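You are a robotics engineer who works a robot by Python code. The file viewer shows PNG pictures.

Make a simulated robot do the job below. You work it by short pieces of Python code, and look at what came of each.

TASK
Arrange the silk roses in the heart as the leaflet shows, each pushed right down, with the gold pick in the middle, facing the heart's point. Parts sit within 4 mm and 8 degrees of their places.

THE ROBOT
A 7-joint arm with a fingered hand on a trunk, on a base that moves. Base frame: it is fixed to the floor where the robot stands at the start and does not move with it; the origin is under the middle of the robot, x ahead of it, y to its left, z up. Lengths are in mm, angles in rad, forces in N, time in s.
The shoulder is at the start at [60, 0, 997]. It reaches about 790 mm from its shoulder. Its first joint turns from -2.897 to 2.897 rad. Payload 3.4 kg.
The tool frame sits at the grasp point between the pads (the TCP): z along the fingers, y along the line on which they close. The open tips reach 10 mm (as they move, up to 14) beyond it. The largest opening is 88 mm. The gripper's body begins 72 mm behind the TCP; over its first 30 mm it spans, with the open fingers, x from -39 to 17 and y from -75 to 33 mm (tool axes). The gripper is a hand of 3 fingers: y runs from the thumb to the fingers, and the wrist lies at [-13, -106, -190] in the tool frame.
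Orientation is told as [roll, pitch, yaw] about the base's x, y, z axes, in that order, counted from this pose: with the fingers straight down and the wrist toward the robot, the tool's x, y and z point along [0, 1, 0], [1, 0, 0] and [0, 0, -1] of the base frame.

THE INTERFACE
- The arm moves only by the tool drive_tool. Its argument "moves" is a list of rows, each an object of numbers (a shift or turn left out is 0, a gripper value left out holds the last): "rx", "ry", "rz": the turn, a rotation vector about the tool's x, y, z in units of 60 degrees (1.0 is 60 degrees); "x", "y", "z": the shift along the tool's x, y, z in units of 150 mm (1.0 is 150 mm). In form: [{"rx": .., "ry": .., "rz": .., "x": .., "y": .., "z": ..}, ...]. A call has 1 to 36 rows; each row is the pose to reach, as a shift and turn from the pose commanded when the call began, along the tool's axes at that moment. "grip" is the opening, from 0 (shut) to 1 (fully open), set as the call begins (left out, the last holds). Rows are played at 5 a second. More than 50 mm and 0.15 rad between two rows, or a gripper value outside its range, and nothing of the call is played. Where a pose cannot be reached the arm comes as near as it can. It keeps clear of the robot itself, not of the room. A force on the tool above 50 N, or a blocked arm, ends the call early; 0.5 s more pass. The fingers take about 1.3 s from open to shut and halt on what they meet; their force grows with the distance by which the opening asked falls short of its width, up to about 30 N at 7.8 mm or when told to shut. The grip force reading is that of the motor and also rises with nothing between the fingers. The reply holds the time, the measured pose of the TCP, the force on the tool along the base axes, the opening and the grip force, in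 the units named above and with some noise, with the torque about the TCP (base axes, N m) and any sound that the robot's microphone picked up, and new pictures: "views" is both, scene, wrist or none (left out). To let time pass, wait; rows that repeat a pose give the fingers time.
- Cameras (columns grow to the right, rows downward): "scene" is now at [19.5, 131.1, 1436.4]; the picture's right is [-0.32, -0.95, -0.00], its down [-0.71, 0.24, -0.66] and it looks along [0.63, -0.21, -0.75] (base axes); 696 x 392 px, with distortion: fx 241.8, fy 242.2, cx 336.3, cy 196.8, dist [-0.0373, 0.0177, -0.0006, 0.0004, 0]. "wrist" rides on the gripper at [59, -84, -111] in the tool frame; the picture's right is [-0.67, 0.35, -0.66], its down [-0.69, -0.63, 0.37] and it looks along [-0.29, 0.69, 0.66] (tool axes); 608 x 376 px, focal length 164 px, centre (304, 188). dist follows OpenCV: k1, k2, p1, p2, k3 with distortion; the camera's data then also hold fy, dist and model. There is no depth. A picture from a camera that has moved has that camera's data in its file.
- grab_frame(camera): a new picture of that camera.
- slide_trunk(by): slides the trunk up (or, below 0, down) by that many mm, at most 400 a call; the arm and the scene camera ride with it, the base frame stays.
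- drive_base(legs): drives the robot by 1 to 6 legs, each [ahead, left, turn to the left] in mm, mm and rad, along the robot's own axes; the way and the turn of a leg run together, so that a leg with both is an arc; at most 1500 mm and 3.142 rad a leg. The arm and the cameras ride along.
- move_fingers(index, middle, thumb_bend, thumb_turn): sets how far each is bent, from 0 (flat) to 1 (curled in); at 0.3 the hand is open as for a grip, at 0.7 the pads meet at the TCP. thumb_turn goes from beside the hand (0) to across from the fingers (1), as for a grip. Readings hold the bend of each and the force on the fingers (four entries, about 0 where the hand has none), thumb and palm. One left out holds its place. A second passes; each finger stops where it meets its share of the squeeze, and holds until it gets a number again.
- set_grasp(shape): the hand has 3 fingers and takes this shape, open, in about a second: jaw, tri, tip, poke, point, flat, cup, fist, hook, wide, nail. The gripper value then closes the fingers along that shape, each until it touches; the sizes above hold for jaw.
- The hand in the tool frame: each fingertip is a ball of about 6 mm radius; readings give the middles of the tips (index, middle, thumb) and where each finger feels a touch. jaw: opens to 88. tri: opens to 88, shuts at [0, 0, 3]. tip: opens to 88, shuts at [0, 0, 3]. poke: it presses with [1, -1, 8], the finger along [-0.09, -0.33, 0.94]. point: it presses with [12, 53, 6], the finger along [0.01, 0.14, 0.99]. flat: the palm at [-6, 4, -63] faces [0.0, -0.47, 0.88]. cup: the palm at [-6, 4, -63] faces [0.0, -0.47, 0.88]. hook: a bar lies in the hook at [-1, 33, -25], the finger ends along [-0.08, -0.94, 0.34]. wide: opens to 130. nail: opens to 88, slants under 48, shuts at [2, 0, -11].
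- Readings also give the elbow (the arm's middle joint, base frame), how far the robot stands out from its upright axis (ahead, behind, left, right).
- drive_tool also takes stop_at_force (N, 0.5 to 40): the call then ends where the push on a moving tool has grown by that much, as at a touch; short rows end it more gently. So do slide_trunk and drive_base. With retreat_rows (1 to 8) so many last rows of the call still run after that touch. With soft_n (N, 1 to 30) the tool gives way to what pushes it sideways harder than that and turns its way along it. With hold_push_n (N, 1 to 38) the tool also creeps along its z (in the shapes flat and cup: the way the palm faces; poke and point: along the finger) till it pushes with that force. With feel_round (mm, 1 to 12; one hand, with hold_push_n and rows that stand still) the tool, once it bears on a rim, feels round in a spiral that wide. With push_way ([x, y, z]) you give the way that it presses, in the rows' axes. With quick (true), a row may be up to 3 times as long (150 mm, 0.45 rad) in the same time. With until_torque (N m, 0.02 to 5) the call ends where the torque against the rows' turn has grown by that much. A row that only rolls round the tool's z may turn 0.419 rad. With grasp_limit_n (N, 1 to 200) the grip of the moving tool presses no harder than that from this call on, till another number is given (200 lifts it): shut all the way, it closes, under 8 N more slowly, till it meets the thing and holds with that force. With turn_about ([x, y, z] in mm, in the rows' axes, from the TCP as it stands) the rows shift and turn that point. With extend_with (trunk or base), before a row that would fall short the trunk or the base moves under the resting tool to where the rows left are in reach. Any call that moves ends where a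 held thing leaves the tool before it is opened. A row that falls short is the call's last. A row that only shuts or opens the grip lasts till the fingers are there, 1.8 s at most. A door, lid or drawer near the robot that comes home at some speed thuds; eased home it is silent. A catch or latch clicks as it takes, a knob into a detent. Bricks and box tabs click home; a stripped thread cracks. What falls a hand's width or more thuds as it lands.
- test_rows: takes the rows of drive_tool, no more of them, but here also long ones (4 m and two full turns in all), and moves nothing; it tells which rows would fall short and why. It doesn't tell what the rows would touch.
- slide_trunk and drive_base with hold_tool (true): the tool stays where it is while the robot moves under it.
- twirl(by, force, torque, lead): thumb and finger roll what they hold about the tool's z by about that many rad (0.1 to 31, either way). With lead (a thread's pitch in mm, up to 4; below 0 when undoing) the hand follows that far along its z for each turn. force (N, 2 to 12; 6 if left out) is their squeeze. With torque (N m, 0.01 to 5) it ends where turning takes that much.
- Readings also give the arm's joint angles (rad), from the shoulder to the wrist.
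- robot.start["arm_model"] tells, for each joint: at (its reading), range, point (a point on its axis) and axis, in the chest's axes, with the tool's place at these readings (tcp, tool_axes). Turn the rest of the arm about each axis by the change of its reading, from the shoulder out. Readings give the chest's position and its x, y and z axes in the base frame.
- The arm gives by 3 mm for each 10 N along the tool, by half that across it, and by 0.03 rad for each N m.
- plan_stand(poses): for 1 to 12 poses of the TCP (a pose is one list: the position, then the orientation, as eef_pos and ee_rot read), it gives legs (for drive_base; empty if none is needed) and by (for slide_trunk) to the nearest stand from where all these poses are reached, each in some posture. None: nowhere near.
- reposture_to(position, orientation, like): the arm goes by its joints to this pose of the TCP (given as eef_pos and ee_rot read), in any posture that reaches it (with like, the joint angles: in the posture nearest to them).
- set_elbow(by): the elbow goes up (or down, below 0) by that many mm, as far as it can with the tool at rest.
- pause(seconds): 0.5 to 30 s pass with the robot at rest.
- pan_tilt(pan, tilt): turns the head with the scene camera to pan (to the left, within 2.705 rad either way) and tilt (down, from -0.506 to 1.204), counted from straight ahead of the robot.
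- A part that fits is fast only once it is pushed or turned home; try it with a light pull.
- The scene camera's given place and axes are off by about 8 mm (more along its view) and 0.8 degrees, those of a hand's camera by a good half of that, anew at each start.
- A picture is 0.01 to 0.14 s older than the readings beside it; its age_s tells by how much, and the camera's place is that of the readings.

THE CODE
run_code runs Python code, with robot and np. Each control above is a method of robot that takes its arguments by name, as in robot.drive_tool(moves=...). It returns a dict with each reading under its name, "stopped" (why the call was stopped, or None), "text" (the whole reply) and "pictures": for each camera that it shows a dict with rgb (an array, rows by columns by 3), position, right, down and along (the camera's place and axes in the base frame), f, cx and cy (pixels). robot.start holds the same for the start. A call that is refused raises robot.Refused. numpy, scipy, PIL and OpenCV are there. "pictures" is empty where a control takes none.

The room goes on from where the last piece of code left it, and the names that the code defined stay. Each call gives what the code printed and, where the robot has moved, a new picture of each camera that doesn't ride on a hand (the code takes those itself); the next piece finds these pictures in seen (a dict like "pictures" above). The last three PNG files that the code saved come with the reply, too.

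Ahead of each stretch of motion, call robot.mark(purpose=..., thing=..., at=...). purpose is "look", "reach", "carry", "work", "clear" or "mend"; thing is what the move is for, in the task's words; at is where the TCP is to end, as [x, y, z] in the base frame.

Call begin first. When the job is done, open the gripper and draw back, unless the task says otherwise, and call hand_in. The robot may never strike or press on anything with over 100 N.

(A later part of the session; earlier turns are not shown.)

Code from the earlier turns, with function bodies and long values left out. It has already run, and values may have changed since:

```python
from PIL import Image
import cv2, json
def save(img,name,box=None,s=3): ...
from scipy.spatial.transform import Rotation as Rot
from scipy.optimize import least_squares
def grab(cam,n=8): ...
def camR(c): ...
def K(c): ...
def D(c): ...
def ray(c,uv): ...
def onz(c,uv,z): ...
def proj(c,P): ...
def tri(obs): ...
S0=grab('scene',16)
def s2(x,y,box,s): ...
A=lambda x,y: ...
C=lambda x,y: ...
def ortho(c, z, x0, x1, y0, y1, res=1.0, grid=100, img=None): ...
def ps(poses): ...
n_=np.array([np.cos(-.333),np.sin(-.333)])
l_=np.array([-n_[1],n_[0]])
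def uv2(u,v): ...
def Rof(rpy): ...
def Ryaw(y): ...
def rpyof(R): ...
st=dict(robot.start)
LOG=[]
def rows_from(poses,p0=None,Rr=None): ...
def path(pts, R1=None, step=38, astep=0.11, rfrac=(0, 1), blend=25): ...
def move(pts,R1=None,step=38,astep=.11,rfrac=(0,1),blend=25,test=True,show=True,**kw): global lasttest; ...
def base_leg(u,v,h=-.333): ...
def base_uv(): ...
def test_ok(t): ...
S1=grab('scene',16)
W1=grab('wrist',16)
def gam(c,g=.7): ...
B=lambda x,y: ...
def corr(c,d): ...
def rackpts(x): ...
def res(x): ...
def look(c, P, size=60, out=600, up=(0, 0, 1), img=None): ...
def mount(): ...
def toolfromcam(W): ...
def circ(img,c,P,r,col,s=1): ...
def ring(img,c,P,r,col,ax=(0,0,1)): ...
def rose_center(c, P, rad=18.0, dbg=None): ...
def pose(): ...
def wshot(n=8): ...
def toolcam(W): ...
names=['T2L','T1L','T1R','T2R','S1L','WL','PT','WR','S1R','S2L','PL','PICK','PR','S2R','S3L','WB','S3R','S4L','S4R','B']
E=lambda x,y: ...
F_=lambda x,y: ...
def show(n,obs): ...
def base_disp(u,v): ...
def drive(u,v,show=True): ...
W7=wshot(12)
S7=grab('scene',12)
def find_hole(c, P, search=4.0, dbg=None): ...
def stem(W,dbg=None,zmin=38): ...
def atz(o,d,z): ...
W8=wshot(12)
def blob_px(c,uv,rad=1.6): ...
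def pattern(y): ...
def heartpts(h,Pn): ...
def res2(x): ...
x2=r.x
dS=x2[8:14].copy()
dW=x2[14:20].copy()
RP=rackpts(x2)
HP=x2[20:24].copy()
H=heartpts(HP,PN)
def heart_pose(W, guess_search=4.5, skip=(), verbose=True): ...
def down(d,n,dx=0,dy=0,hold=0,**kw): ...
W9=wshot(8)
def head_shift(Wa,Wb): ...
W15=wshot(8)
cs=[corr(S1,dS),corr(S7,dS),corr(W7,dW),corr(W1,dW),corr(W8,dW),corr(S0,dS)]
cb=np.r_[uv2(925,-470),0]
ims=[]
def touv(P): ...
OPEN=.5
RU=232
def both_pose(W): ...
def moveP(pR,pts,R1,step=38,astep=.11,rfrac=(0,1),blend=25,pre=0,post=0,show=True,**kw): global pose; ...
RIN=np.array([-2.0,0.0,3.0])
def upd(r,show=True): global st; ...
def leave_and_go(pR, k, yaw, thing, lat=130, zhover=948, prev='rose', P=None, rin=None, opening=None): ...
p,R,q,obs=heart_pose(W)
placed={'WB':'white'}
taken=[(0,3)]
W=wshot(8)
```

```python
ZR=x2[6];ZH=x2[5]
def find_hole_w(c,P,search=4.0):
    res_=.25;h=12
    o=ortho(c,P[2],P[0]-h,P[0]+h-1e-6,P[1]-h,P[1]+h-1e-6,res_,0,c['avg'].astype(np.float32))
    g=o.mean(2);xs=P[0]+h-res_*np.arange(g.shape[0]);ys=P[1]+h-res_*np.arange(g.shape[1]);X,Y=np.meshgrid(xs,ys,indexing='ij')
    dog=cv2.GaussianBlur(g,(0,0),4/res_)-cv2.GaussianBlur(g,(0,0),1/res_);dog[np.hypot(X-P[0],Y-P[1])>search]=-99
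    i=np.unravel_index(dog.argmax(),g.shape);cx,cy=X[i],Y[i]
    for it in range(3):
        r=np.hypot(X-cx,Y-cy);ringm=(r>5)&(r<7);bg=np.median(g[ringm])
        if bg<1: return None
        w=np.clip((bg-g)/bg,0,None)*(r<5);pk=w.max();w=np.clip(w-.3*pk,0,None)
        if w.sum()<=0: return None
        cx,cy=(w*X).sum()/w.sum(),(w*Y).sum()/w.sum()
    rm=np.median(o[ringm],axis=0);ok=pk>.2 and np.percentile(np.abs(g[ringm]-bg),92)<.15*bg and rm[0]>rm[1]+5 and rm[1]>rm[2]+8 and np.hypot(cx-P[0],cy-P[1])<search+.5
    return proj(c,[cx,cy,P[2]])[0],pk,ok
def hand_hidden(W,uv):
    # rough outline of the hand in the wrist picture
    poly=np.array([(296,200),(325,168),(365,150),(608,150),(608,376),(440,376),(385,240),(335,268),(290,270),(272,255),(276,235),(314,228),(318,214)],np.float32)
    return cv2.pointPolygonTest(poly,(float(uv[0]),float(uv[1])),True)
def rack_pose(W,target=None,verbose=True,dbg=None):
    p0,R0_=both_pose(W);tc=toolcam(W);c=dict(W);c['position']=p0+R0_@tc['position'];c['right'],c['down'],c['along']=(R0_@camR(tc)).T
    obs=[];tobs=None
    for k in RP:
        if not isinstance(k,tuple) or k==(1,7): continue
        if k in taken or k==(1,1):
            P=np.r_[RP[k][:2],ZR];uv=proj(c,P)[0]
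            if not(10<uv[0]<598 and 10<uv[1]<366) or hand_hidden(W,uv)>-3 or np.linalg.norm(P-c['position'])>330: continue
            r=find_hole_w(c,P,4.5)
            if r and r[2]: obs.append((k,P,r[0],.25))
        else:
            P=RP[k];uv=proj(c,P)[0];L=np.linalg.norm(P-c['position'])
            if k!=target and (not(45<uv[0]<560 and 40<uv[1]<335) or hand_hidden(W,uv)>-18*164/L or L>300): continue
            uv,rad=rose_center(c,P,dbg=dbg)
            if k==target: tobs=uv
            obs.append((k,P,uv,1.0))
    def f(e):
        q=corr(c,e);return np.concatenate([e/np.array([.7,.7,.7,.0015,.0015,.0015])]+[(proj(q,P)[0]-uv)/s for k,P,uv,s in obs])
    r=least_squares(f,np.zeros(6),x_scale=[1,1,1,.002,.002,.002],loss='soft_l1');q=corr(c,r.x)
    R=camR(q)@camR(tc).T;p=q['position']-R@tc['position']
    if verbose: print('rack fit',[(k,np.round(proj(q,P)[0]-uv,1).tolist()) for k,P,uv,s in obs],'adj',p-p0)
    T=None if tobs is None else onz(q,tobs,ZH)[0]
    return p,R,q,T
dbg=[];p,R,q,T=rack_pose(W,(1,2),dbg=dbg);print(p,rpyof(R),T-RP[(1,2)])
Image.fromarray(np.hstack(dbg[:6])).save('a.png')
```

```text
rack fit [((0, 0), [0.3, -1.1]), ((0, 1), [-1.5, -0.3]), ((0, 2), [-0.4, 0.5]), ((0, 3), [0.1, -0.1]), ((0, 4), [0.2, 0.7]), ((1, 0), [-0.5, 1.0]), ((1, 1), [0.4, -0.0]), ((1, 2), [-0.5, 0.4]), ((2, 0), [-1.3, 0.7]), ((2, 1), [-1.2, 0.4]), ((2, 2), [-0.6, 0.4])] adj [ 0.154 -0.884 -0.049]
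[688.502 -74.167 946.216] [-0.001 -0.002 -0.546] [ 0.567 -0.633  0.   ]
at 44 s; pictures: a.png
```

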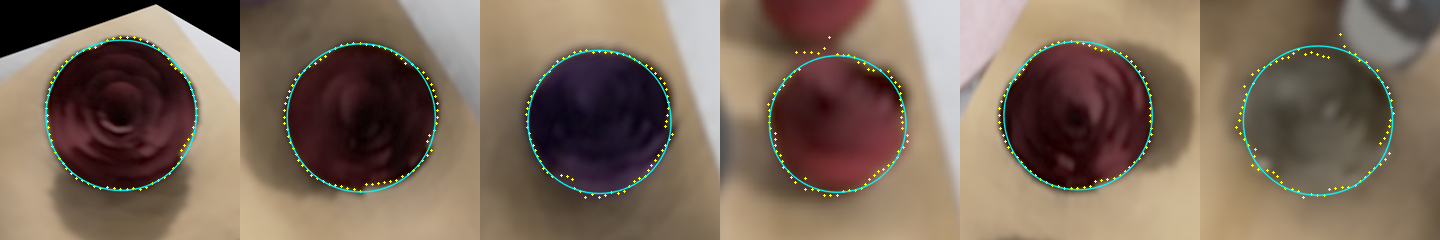

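```python
YAW={n:-.32 for n in names}
for n,dg in dict(PL=-14,PR=17,PT=0,B=0,S4L=14,S4R=-10,S3L=14,S3R=-10,S2L=0,S2R=0,S1L=-15,S1R=15,T2L=0,T2R=0,T1L=10,T1R=-10).items(): YAW[n]=HP[2]+np.radians(dg)
cur={}
def grip_rose(k,yaw,W=None):
    W=wshot(8) if W is None else W
    p,R,q,T=rack_pose(W,k,verbose=False);off=T-RP[k]
    if np.linalg.norm(off)>3.5: raise RuntimeError('rose off %s'%off)
    Rg=Ryaw(yaw);G=RP[k]+.5*off-Rg@RIN
    lat=np.linalg.norm((G-p)[:2])
    moveP((p,R),[np.r_[G[:2],max(G[2]+45,p[2]-10-lat*.2)],G],Rg,step=24,blend=20,rfrac=(0,.5),show=False)
    Wa=wshot(2);pa,_=both_pose(Wa);tch=st.get('touch')
    if np.linalg.norm(st['contact_force'])>3: raise RuntimeError('force at grip pose %s'%st['contact_force'])
    upd(robot.drive_tool(moves=[{}],grip=0,grasp_limit_n=12))
    Wb=wshot(4);pb,Rb=both_pose(Wb)
    zg=(G[2]+pa[2]+pb[2])/3
    print('rose',k,'off',off[:2],'at',(pa+pb)/2-G,'zg',round(zg,1),'pre-touch',tch)
    if not 24<st['grip_width']<34: raise RuntimeError('grip width')
    cur.update(k=k,zg=zg,pR=((G+pa+pb)/3,Rg),Wg=Wb)
def carry(n,thing,tipz=None,seat=None):
    p,R=cur['pR'];Rp=Ryaw(YAW[n]);tipz=50.5+cur['zg']-862.6 if tipz is None else tipz;cur['tipz']=tipz;cur['n']=n
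    tp=np.array([-1.8,-.5,tipz]);tgt=np.r_[H[n][:2],935]-Rp@tp
    cur['seat']=HP[3]+22.6+cur['zg']-862.6 if seat is None else seat
    robot.mark(purpose='carry',thing=thing,at=[float(tgt[0]),float(tgt[1]),float(cur['seat'])])
    u,v=touv(tgt);hs=(238,float(np.clip(v+(110 if u<850 else 50),-720,-560)))
    t2=tgt-base_disp(*hs);ut=max(u,touv(t2)[0])
    if ut>826:t2[:2]-=(ut-826)*n_
    moveP((p,R),[np.r_[p[:2],t2[2]],t2],Rp,step=34,blend=50,rfrac=(.35,1),grip=0,show=False)
    taken.append(cur['k'])
    if st['stopped'] or not 3<st['grip_width']<34: raise RuntimeError('lift: %s %s'%(st['stopped'],st['grip_width']))
    drive(*hs,show=False)
    if st['stopped']: raise RuntimeError(st['stopped'])
def heart_pose(W,guess_search=4.0,skip=(),verbose=True,extra=None):
    p0,R0_=both_pose(W);tc=toolcam(W);c=dict(W);c['position']=p0+R0_@tc['position'];c['right'],c['down'],c['along']=(R0_@camR(tc)).T;obs={}
    for n in names:
        if n in skip or n in placed: continue
        uv=proj(c,H[n])[0]
        if not(8<uv[0]<600 and 8<uv[1]<368): continue
        r=find_hole(c,H[n],guess_search)
        if r and r[2]: obs[n]=r[0]
    if extra: obs.update(extra(c))
    ks=list(obs)
    def f(e):
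        q=corr(c,e);o=[e/np.array([.7,.7,.7,.0015,.0015,.0015])]
        if ks:o.append(((proj(q,[H[k] for k in ks])-np.array([obs[k] for k in ks]))/.2).ravel())
        return np.concatenate(o)
    r=least_squares(f,np.zeros(6),x_scale=[1,1,1,.002,.002,.002],loss='soft_l1');q=corr(c,r.x)
    R=camR(q)@camR(tc).T;p=q['position']-R@tc['position']
    if verbose: print(' holes',len(ks),'adj',p-p0,'rms',round(np.std(r.fun[6:])*.2,2) if ks else None)
    return p,R,q,obs
def lower(gap=14):
    n=cur['n'];W=wshot(8);p,R,q,obs=heart_pose(W);dbg=[];o,d,pk=stem(W,dbg);tp=atz(o,d,cur['tipz']);print(' tip',tp,round(pk,2))
    cur['dbg']=dbg;cur['Wh']=W
    if pk<.1 or np.hypot(tp[0]+1.8,tp[1]+.5)>4: print(' tip doubtful');tp=np.array([-1.8,-.5,cur['tipz']]);cur['tp0']=None
    else: cur['tp0']=tp
    Rp=Ryaw(YAW[n]);G=H[n]+[0,0,gap]-Rp@tp;lat=np.linalg.norm((G-p)[:2])
    pts=[np.r_[G[:2],max(G[2]+45,p[2]-10-lat*.1)],G]
    moveP((p,R),pts,Rp,step=26,blend=22,rfrac=(0,.5),show=False)
    cur['Gpre']=G
def align():
    n=cur['n'];W=wshot(10);cur['Wp']=W
    def ex(c):
        r=find_hole(c,H[n],3.0);return {n:r[0]} if r and r[1]>.25 else {}
    p,R,q,obs=heart_pose(W,extra=ex);dbg=[];o,d,pk=stem(W,dbg);tp=atz(o,d,cur['tipz'])
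    ht=R.T@((onz(q,obs[n],HP[3])[0] if n in obs else H[n])-p)
    if cur['tp0'] is not None: tpm=(tp+cur['tp0'])/2
    else: tpm=tp
    print(' tip',tp,round(pk,2),'hole',ht,'model',R.T@(H[n]-p),'direct',n in obs,'corr',(ht-tpm)[:2])
    v=look(toolcam(W),[-1,-2,46],70,400,up=(0,0,-1));im=gam(v)
    for P_,col in ((tp,(255,0,0)),(ht,(255,255,0))): cv2.drawMarker(im,tuple(proj(v,P_)[0].round().astype(int).tolist()),col,cv2.MARKER_CROSS,8)
    cur['im_align']=im;cur['corr']=(ht-tpm)[:2];cur['ppre']=(p,R);cur['ok']=pk>.1 and np.linalg.norm(tp-tpm)<1.2 and np.linalg.norm(cur['corr'])<3.5
    return cur['ok']
grip_rose((1,2),-.55,W);carry('WL','white rose');lower();print(align())
Image.fromarray(np.hstack([gam(look(toolcam(cur['Wg']),[-1,-2,10],90,400,up=(0,0,-1))),cur['im_align']])).save('a.png');save(gam(cur['Wp']),'b.png',None,2)
```

```text
t 46.8 pos [684.2, -83.3, 862.6] F [-1.1, 0.8, 0.0] w 30.2 ff 11.5 stop  ['mean force: [0.06, 0.02, -0.02]', 'touch: [[4.0, 16.9, 3.3], [-8.9, 17.5, 3.5], [0.1, -17.5, 2.3]]']
rose (1, 2) off [ 0.567 -0.633] at [-0.338 -1.722  0.404] zg 862.2 pre-touch None
 holes 11 adj [-0.899 -0.21  -0.194] rms 0.13
 tip [-0.382 -0.57  50.103] 0.22
 holes 11 adj [-0.03   0.528 -0.644] rms 0.19
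 tip [-0.558 -0.304 50.103] 0.22 hole [-0.704 -0.798 63.816] model [-0.36  -0.824 63.817] direct True corr [-0.234 -0.361]
True
at 55 s; pictures: scene, a.png, b.png
```

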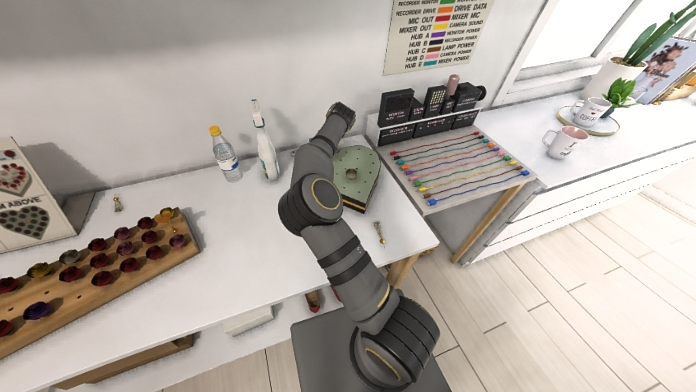

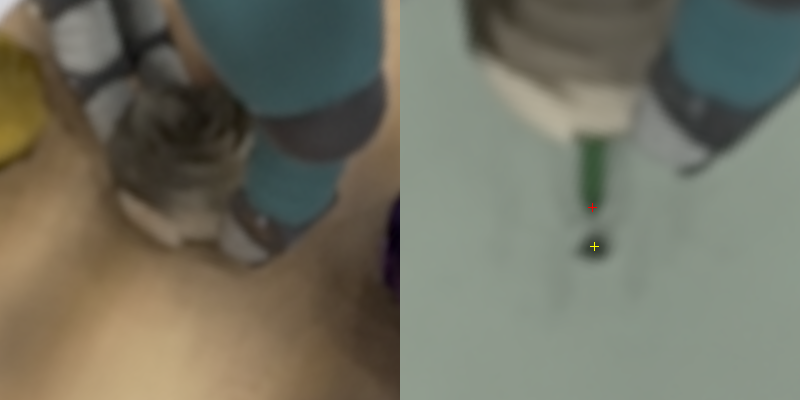

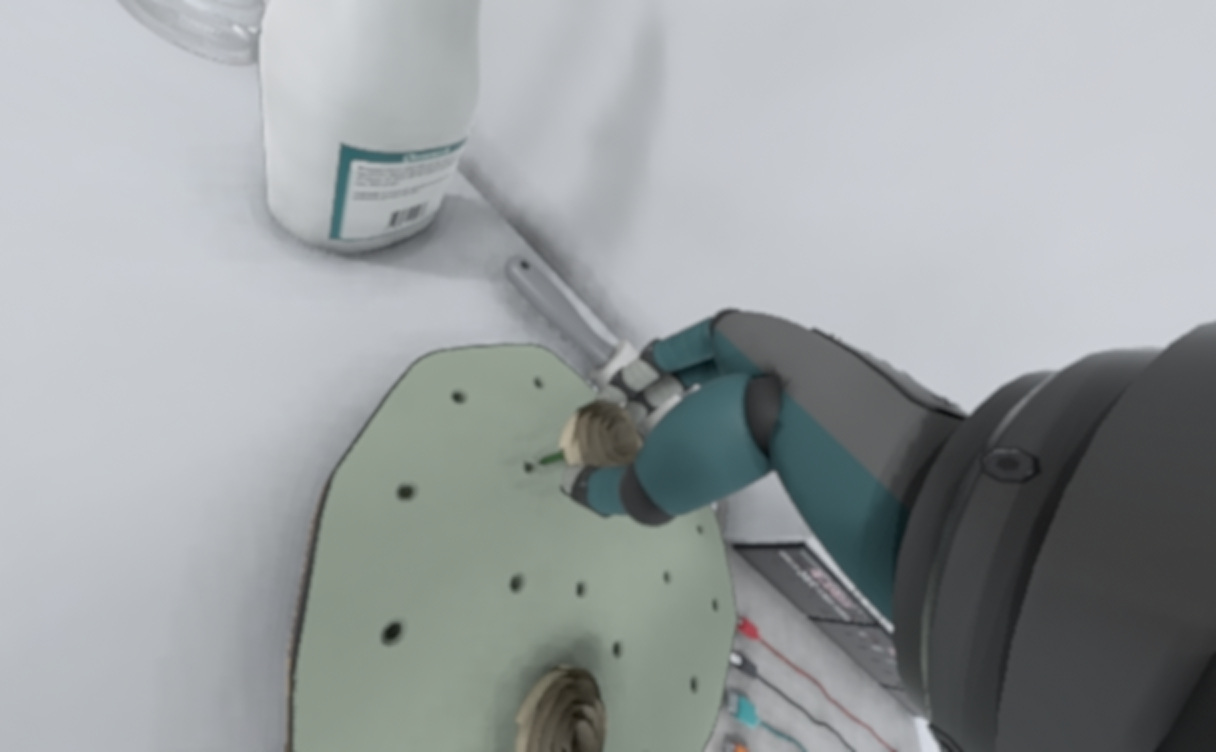

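```python
def insert(thing,color,over=7):
    n=cur['n'];p,R=cur['ppre'];d=p[2]-cur['seat']+over;dx,dy=cur['corr']
    robot.mark(purpose='work',thing=thing,at=[float(p[0]),float(p[1]),float(cur['seat'])])
    N=int(np.ceil(d/4.8));rows=[]
    for k in range(1,N+1):
        s=d*k/N;f=min(1,s/8);w=R.T@np.array([0,0,-s])+np.array([dx*f,dy*f,0])
        rows.append(dict(x=float(w[0]/150),y=float(w[1]/150),z=float(w[2]/150)))
    upd(robot.drive_tool(moves=rows,stop_at_force=5),False)
    W=wshot(6);cur['Ws']=W;p2,R2,q,obs=heart_pose(W,skip=(n,),verbose=False);cur['pseat']=(p2,R2)
    hs=head_shift(cur['Wp'],W)
    dz=p2[2]-cur['seat'];print(' inserted',n,'dz',round(dz,2),'F',st['contact_force'],'stop',bool(st['stopped']),'head shift',hs,'hole',(R2.T@(H[n]-p2))[:2],'touch',st.get('touch'))
    ok=abs(dz)<2.2 and np.linalg.norm(hs[0])<2.2 and (st['contact_force'][2]>1.2 or st['stopped'])
    if ok: placed[n]=color
    return ok
def sheet(name='a.png'):
    Image.fromarray(np.hstack([gam(look(toolcam(cur['Wg']),[-1,-2,10],90,400,up=(0,0,-1))),cur['im_align'],gam(look(toolcam(cur['Ws']),[-1,-2,10],130,400,up=(0,0,-1)))])).save(name)
ok=insert('white rose','white');sheet()
if ok:
    leave_and_go(cur['pseat'],(2,3),-.45,'white rose',prev='white rose')
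    grip_rose((2,3),-.45);carry('WR','white rose');lower()
    if align(): print(insert('white rose','white'));sheet('b.png')
    save(gam(cur['Wp']),'c.png',None,2)
```

```text
inserted WL dz 0.01 F [0.4, 0.5, 1.8] stop True head shift (array([0., 0.]), np.float32(0.9723265)) hole [-0.146 -0.624] touch [[3.6, 16.2, 2.9], [-9.0, 15.5, 3.8], [0.1, -18.3, 3.5]]
t 62.0 pos [559.7, -687.3, 947.3] F [-0.6, -0.3, 0.3] w 43.9 ff 0.1 stop  []
t 65.4 pos [743.7, -143.2, 946.8] F [-0.6, -0.4, -0.2] w 43.9 ff 0.0 stop  []
t 68.1 pos [744.1, -142.9, 862.1] F [-0.8, -0.2, -0.2] w 30.7 ff 12.2 stop  ['mean force: [0.25, 0.14, -0.06]', 'touch: [[5.2, 17.6, 3.0], [-7.7, 16.3, 2.8], [0.7, -17.5, 2.7]]']
rose (2, 3) off [ 1.308 -0.876] at [-0.049 -0.644  0.654] zg 862.4 pre-touch None
 holes 16 adj [-0.956 -0.248  1.175] rms 0.16
 tip [-0.578 -0.329 50.27 ] 0.22
 holes 11 adj [-0.45  -0.372  1.249] rms 0.3
 tip [-0.35  -0.023 50.27 ] 0.21 hole [-0.314 -1.42  64.266] model [-0.837 -1.497 64.266] direct True corr [ 0.15  -1.244]
 inserted WR dz 1.09 F [0.0, -0.8, 2.4] stop True head shift (array([-0.4,  0. ]), np.float32(0.97870463)) hole [-0.902  0.489] touch [[4.8, 17.3, 3.4], [-8.1, 15.3, 3.4], [0.2, -17.9, 2.4]]
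True
at 79 s; pictures: scene, a.png, b.png, c.png
```

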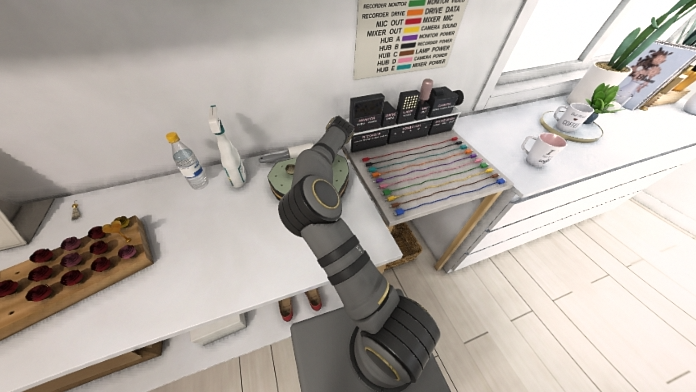

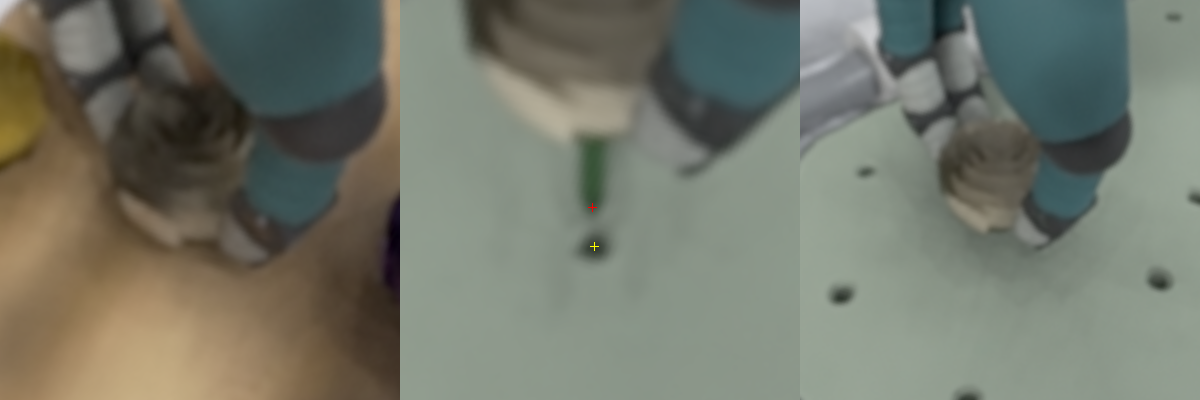

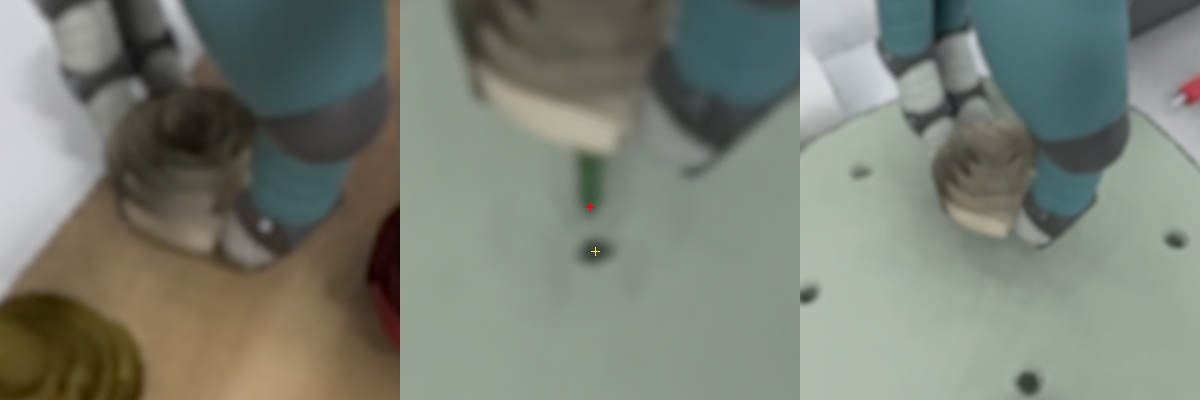

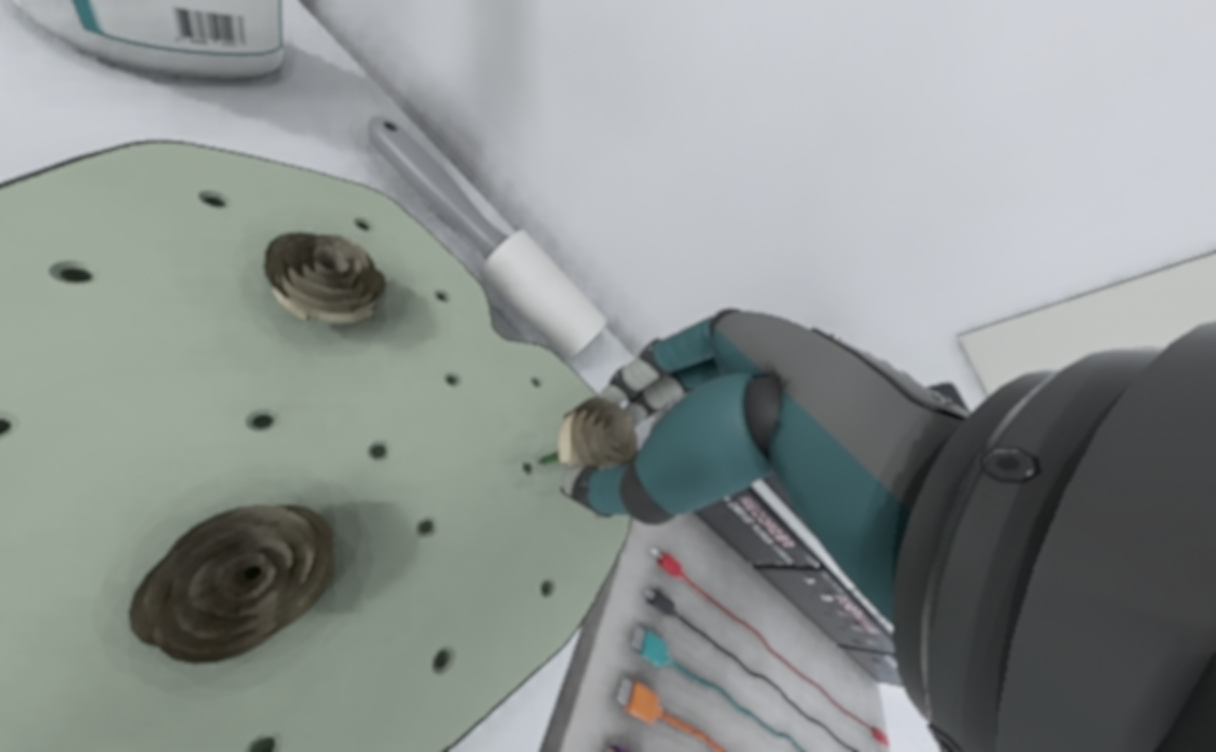

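```python
prev='white rose'
def cycle(k,yaw,n,color,name='a.png',lat=130):
    global prev
    thing=color+' rose'
    leave_and_go(cur['pseat'],k,yaw,thing,prev=prev,lat=lat);prev=thing
    grip_rose(k,yaw);carry(n,thing);lower()
    if not align():
        Image.fromarray(cur['im_align']).save(name);raise RuntimeError('alignment doubtful')
    ok=insert(thing,color);sheet(name)
    if not ok: raise RuntimeError('insertion doubtful')
cycle((0,7),-1.05,'PL','pink')
save(gam(cur['Wh']),'b.png',None,2)
```

```text
t 83.2 pos [484.0, -799.5, 947.3] F [0.3, 0.0, 0.1] w 42.3 ff 0.0 stop  []
t 86.0 pos [623.6, -381.0, 947.4] F [0.0, 0.2, 1.2] w 42.3 ff 0.0 stop  []
t 88.8 pos [625.1, -381.4, 862.1] F [0.7, 1.4, 0.0] w 30.8 ff 8.6 stop  ['mean force: [-0.03, -0.2, 0.23]', 'touch: [[4.6, 17.1, 2.8], [-7.9, 16.9, 3.6], [-2.2, -16.4, 2.0]]']
rose (0, 7) off [-0.136 -0.681] at [0.656 0.533 0.1  ] zg 862.0 pre-touch None
 holes 10 adj [-0.559  0.836 -0.264] rms 0.2
 tip [-2.324 -1.567 49.901] 0.22
 holes 10 adj [ 0.311  0.042 -0.827] rms 0.22
 tip [-3.434 -1.37  49.901] 0.19 hole [-1.891 -2.979 64.466] model [-2.127 -3.179 64.465] direct True corr [ 0.988 -1.51 ]
 inserted PL dz 0.65 F [0.8, 1.1, 1.8] stop True head shift (array([ 0.8, -0.4]), np.float32(0.95616597)) hole [-3.126 -0.489] touch [[4.0, 16.5, 3.2], [-7.6, 16.5, 2.8], [-1.5, -16.3, 2.0]]
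at 100 s; pictures: scene, a.png, b.png
```

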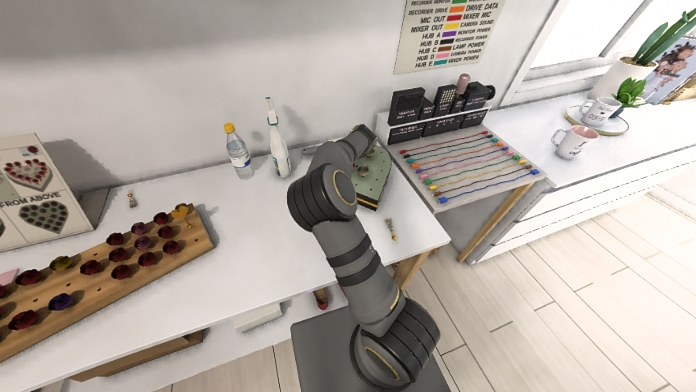

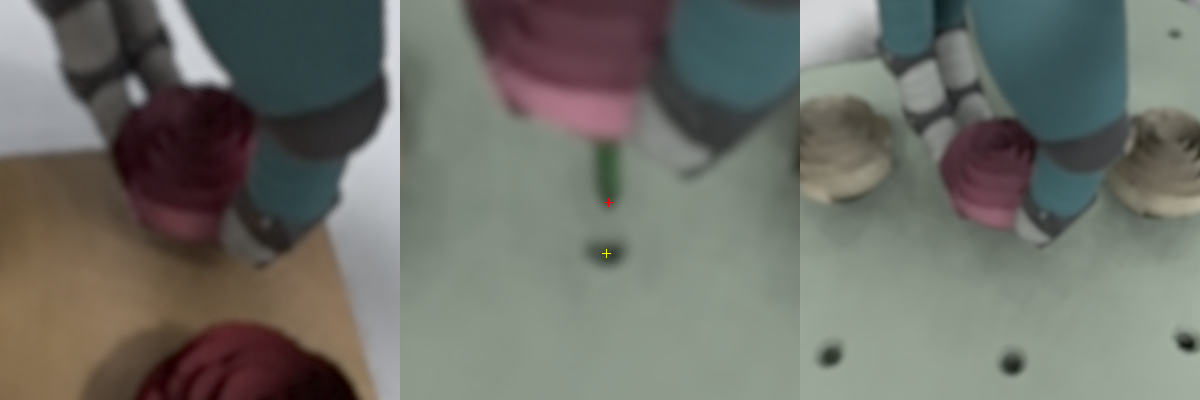

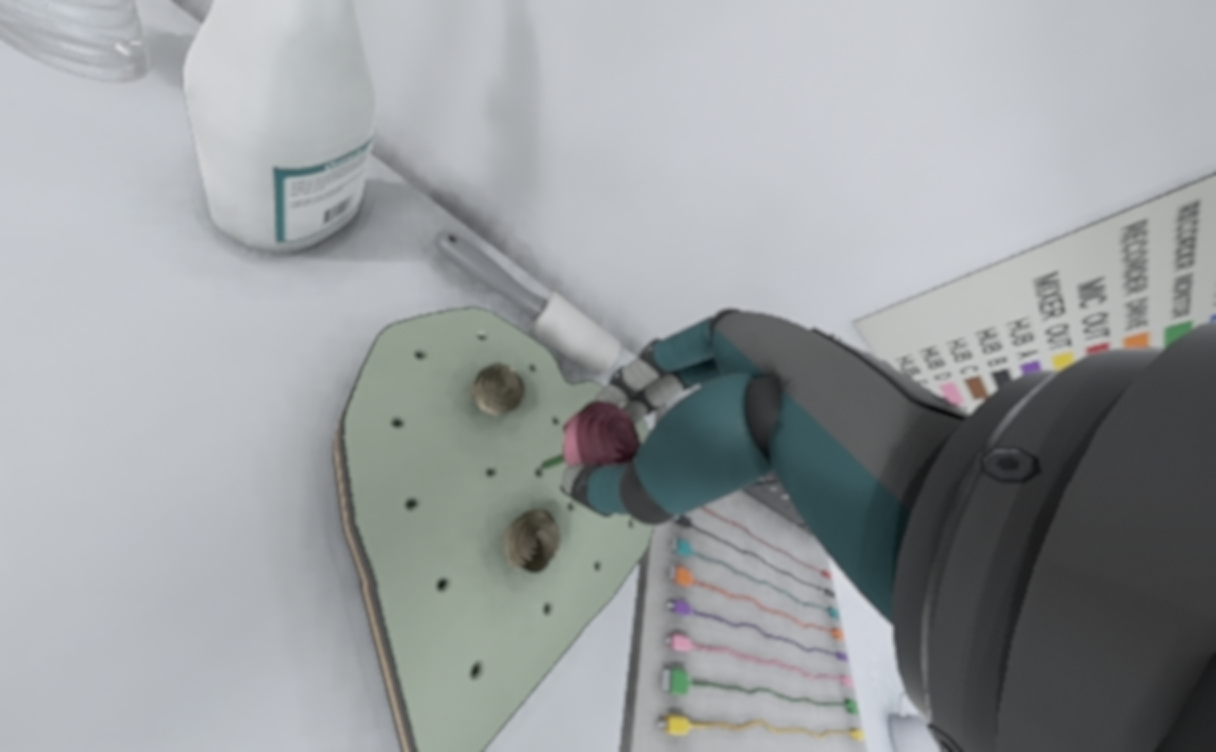

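```python
def align():
    n=cur['n'];W=wshot(10);cur['Wp']=W
    def ex(c):
        r=find_hole(c,H[n],3.0);return {n:r[0]} if r and r[1]>.25 else {}
    p,R,q,obs=heart_pose(W,extra=ex);dbg=[];o,d,pk=stem(W,dbg);tp=atz(o,d,cur['tipz'])
    hm=R.T@(H[n]-p);ht=R.T@(onz(q,obs[n],HP[3])[0]-p) if n in obs else hm
    if len(obs)>=4: ht=(ht+hm)/2
    tpm=.8*tp+.2*cur['tp0'] if cur['tp0'] is not None else tp
    print(' tip',tp,round(pk,2),'hole',ht,'model',hm,'direct',n in obs,'corr',(ht-tpm)[:2])
    v=look(toolcam(W),[-1,-2,46],70,400,up=(0,0,-1));im=gam(v)
    for P_,col in ((tp,(255,0,0)),(ht,(255,255,0))): cv2.drawMarker(im,tuple(proj(v,P_)[0].round().astype(int).tolist()),col,cv2.MARKER_CROSS,8)
    cur['im_align']=im;cur['corr']=(ht-tpm)[:2];cur['ppre']=(p,R);cur['ok']=pk>.1 and np.linalg.norm(tp-tpm)<.5 and np.linalg.norm(cur['corr'])<3.5 and n in obs
    return cur['ok']
cycle((2,5),-.33,'PR','pink','a.png')
cycle((1,5),-.33,'PT','pink','b.png')
save(gam(cur['Wh']),'c.png',None,2)
```

```text
t 103.5 pos [610.0, -662.6, 946.9] F [0.5, -0.1, 0.9] w 44.3 ff 0.0 stop  []
t 106.3 pos [742.0, -263.7, 946.1] F [-0.6, -0.2, 0.1] w 44.3 ff 0.1 stop  []
t 109.1 pos [741.4, -261.1, 862.7] F [-0.7, 0.2, 0.5] w 30.5 ff 12.5 stop  ['mean force: [0.07, 0.01, 0.07]', 'touch: [[4.0, 16.8, 2.7], [-8.3, 17.0, 3.4], [-0.6, -18.1, 1.0]]']
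rose (2, 5) off [ 2.14  -1.131] at [-1.457  0.347  0.283] zg 862.1 pre-touch None
 holes 11 adj [-0.752 -0.198  0.144] rms 0.2
 tip [-2.204 -1.2   50.023] 0.22
 holes 11 adj [-0.629 -1.004 -0.481] rms 0.22
 tip [-2.427 -0.31  50.023] 0.2 hole [-2.569 -1.33  64.222] model [-2.732 -1.374 64.222] direct True corr [-0.187 -0.842]
 inserted PR dz 1.1 F [-0.7, 0.6, 3.2] stop True head shift (array([-1. ,  0.2]), np.float32(0.8600945)) hole [-2.175 -0.218] touch [[4.0, 16.2, 2.5], [-8.1, 16.0, 1.8], [-0.1, -17.9, 2.2]]
t 123.7 pos [532.7, -716.0, 948.7] F [-0.3, -0.2, 0.6] w 44.5 ff 0.0 stop  []
t 126.7 pos [683.8, -259.6, 947.7] F [-0.3, 0.3, 0.8] w 44.5 ff 0.1 stop  []
t 129.9 pos [682.5, -260.4, 862.7] F [0.8, -0.7, -0.3] w 28.4 ff 11.2 stop  ['mean force: [0.28, -0.01, -0.02]', 'touch: [[3.8, 16.0, 2.6], [-9.5, 17.1, 3.0], [0.2, -16.3, 3.1]]']
rose (1, 5) off [ 1.063 -0.777] at [-0.692  0.567  0.657] zg 862.4 pre-touch None
 holes 11 adj [-0.721  0.298  0.102] rms 0.18
 tip [-2.78  -0.832 50.272] 0.23
 holes 8 adj [-0.203  0.297  1.006] rms 0.27
 tip [-3.434 -0.207 50.272] 0.18 hole [-3.177 -0.461 63.908] model [-3.261 -0.752 63.909] direct True corr [ 0.126 -0.129]
 inserted PT dz 0.85 F [-0.3, 1.0, 2.3] stop True head shift (array([ 0.4, -0.2]), np.float32(0.92146325)) hole [-2.791 -1.004] touch [[4.2, 14.9, 3.0], [-7.5, 15.8, 2.2], [0.3, -18.1, 1.9]]
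at 141 s; pictures: scene, a.png, b.png, c.png
```

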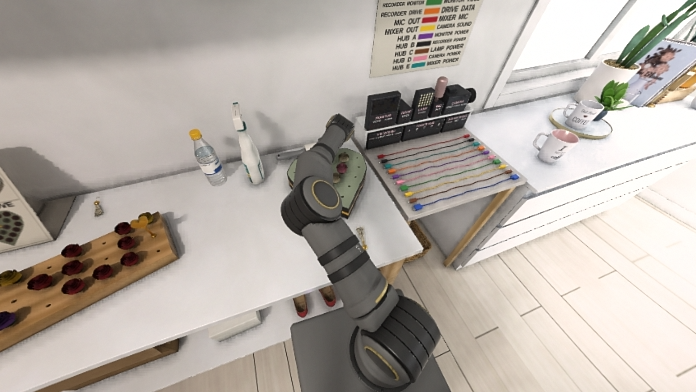

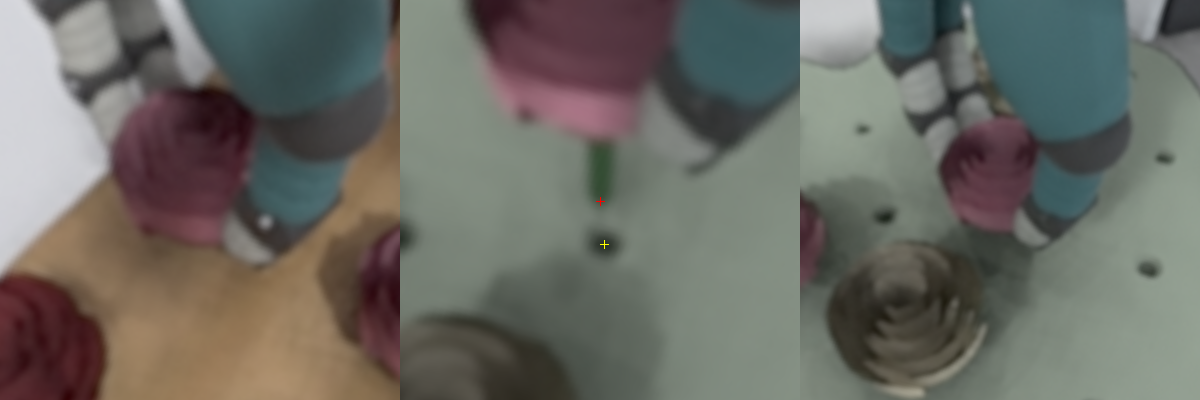

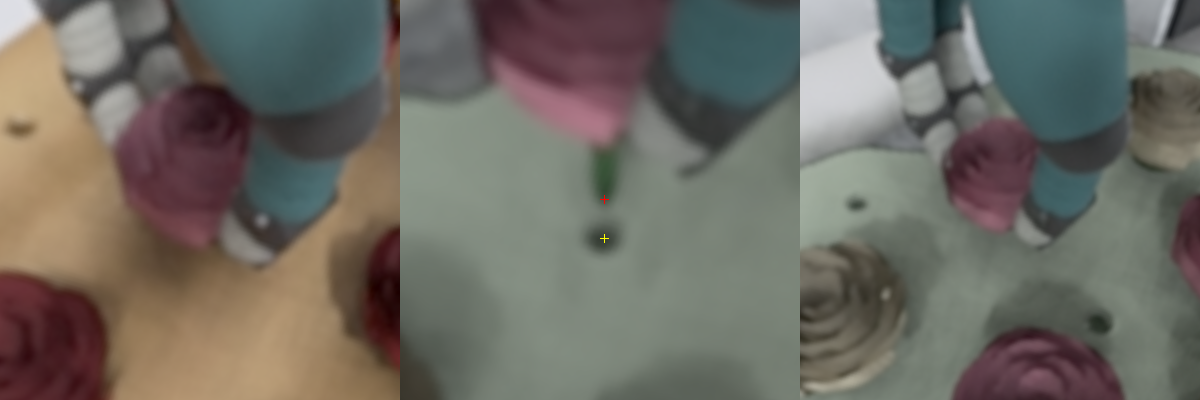

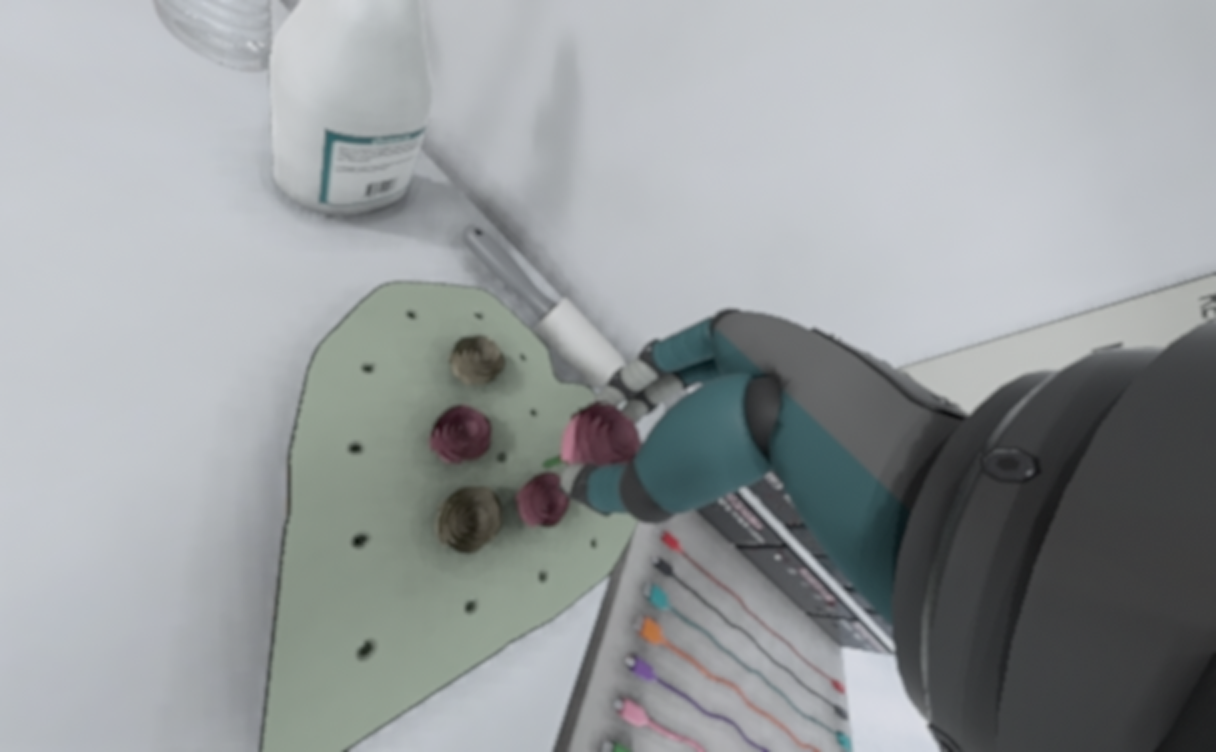

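```python
caps=[]
for xx in (5,-9.3): caps+=[((xx,28,3),(xx,39,-5),7),((xx,39,-5),(xx,49,-20),7.5)]
caps+=[((0,-28,3),(0,-37,-13),7.5)]
def clear(P,yaw,others):
    R=Ryaw(yaw);m=99
    for Q in others:
        q=R.T@np.r_[(Q-P)[:2],0]+[-2,0,3]
        for a,b,r in caps:
            a=np.array(a,float);b=np.array(b,float);t=np.clip((q-a)@(b-a)/((b-a)@(b-a)),0,1);m=min(m,np.linalg.norm(q-a-t*(b-a))-r-17)
    return m
order=['B','S4L','S4R','S3L','S3R','S2L','S2R','S1L','S1R','T2L','T2R','T1L','T1R'];pl=list(placed)
for n in order:
    o=[H[m] for m in pl];print(n,round(np.degrees(YAW[n]-HP[2])),round(clear(H[n],YAW[n],o),1),[round(clear(H[n],HP[2]+np.radians(a),o)) for a in range(-30,31,10)]);pl.append(n)
reds=[(2,6),(2,4),(1,6),(1,4),(1,3),(0,6),(0,5),(0,4),(2,1),(2,0),(1,0),(0,1),(0,0)];tk=list(taken)+[(1,1),(1,7)]
for k in reds:
    tk.append(k);o=[RP[m] for m in RP if isinstance(m,tuple) and m not in tk];print(k,[round(clear(RP[k],a,o)) for a in (-.7,-.55,-.4,-.25,-.1,.05)])
```

```text
B 0 6.9 [12, 8, 6, 7, 6, 7, 12]
S4L 14 5.7 [-9, -5, 1, 6, 5, 6, 1]
S4R -10 5.3 [-1, 3, 5, 6, 1, -5, -9]
S3L 14 7.8 [-9, -5, 1, 7, 10, 5, 0]
S3R -10 6.1 [-2, 1, 6, 7, 1, -5, -9]
S2L 0 10.5 [-2, 1, 6, 11, 5, 1, -3]
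S2R 0 6.8 [-4, -2, 2, 7, 6, 1, -2]
S1L -15 6.3 [14, 9, 4, -1, -3, -4, -2]
S1R 15 2.8 [0, -3, -4, -3, 1, 5, 10]
T2L 0 6.7 [-3, -2, 2, 7, 3, -1, -2]
T2R 0 4.0 [-1, -2, 0, 4, 5, 1, -2]
T1L 10 10.0 [0, 0, 2, 6, 10, 5, 1]
T1R -10 6.4 [-2, 2, 6, 9, 5, 1, 0]
(2, 6) [15, 14, 10, 6, 4, 3]
(2, 4) [19, 14, 10, 6, 4, 3]
(1, 6) [17, 14, 10, 6, 4, 3]
(1, 4) [19, 14, 10, 6, 4, 3]
(1, 3) [26, 27, 29, 32, 36, 31]
(0, 6) [20, 25, 29, 33, 37, 34]
(0, 5) [20, 25, 29, 33, 37, 34]
(0, 4) [75, 80, 85, 90, 94, 91]
(2, 1) [15, 20, 24, 29, 33, 34]
(2, 0) [19, 14, 10, 6, 4, 3]
(1, 0) [19, 14, 10, 6, 4, 3]
(0, 1) [15, 20, 24, 29, 33, 34]
(0, 0) [68, 74, 79, 85, 89, 94]
at 141 s; pictures: none, as the robot has not moved
```

```python
for n,dg in dict(S4L=10,S4R=-6,S3L=8,S3R=-4,S1L=-18,S1R=22,T2R=4,T1R=-3).items(): YAW[n]=HP[2]+np.radians(dg)
cycle((2,6),-.35,'B','red','a.png')
cycle((1,6),-.3,'S4L','red','b.png')
cycle((0,6),-.15,'S4R','red','c.png')
```

```text
t 144.0 pos [593.1, -765.9, 946.2] F [-0.4, -0.4, 0.4] w 43.5 ff 0.1 stop  []
t 147.1 pos [744.0, -321.2, 946.6] F [0.6, 0.2, -0.5] w 43.5 ff 0.1 stop  []
t 149.9 pos [743.1, -321.9, 862.2] F [0.2, -0.8, 0.7] w 29.2 ff 8.6 stop  ['mean force: [0.09, -0.09, 0.11]', 'touch: [[4.5, 16.3, 2.7], [-7.9, 15.0, 3.8], [0.0, -19.6, 2.0]]']
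rose (2, 6) off [ 1.827 -1.008] at [-0.66   0.083 -0.009] zg 861.9 pre-touch None
 holes 6 adj [ 0.075 -0.074  0.095] rms 0.16
 tip [-1.368 -1.151 49.828] 0.22
 holes 5 adj [ 0.287 -0.092 -0.659] rms 0.12
 tip [-1.832 -1.005 49.828] 0.19 hole [-1.34  -1.611 63.561] model [-1.286 -1.599 63.561] direct True corr [ 0.398 -0.578]
 inserted B dz 1.23 F [1.5, -0.4, 2.0] stop True head shift (array([ 0.2, -0.6]), np.float32(0.9642809)) hole [-1.806 -0.414] touch [[3.1, 16.3, 2.9], [-8.3, 15.6, 3.4], [-0.3, -17.6, 2.1]]
t 164.1 pos [560.2, -683.5, 949.2] F [0.7, 0.1, -0.2] w 43.1 ff 0.0 stop  []
t 166.5 pos [679.8, -313.2, 948.8] F [-0.4, 0.0, 0.3] w 43.1 ff 0.0 stop  []
t 169.3 pos [683.6, -321.7, 862.4] F [-0.4, 0.7, 0.0] w 28.9 ff 8.4 stop  ['mean force: [-0.27, 0.2, 0.05]', 'touch: [[4.7, 16.7, 3.2], [-7.8, 17.2, 3.3], [-0.8, -18.4, 1.7]]']
rose (1, 6) off [ 1.019 -0.863] at [ 0.128 -0.423  0.154] zg 862.0 pre-touch None
 holes 7 adj [-0.378 -0.323  0.199] rms 0.1
 tip [-0.787 -1.555 49.936] 0.24
 holes 7 adj [-0.29   0.038 -0.846] rms 0.2
 tip [-2.473 -0.894 49.936] 0.2 hole [-0.161 -1.056 63.58 ] model [-0.268 -1.07  63.58 ] direct True corr [ 1.975 -0.03 ]
 inserted S4L dz 0.02 F [-2.5, 1.6, 1.9] stop True head shift (array([ 0.4, -0.2]), np.float32(0.98009115)) hole [-3.238 -1.532] touch [[4.4, 15.3, 2.9], [-8.7, 15.8, 2.9], [-1.7, -19.5, 3.8]]
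t 183.2 pos [518.2, -632.2, 948.8] F [0.3, 0.4, 0.6] w 43.8 ff 0.1 stop  []
t 185.4 pos [622.7, -321.2, 949.2] F [0.3, 0.1, 0.1] w 43.8 ff 0.1 stop  []
t 188.2 pos [624.7, -320.1, 862.0] F [0.6, -0.1, -0.8] w 31.4 ff 12.2 stop  ['mean force: [-0.1, -0.17, 0.05]', 'touch: [[3.3, 16.0, 2.2], [-8.9, 15.9, 3.0], [-0.8, -16.6, 1.6]]']
rose (0, 6) off [ 0.529 -1.332] at [0.902 0.429 0.107] zg 862.0 pre-touch None
 holes 5 adj [-0.384 -0.371  0.256] rms 0.18
 tip [-2.514 -1.856 49.905] 0.21
 holes 4 adj [-0.789  0.304  1.108] rms 0.1
 tip [-2.98  -0.578 49.905] 0.17 hole [-2.392 -2.035 63.616] model [-2.484 -2.01  63.616] direct True corr [ 0.495 -1.202]
 inserted S4R dz 1.09 F [1.0, 0.4, 1.4] stop True head shift (array([-0.6,  0.2]), np.float32(0.94124234)) hole [-4.001 -1.311] touch [[4.3, 16.8, 2.4], [-9.5, 15.9, 3.6], [-0.2, -17.9, 2.1]]
at 198 s; pictures: scene, a.png, b.png, c.png
```

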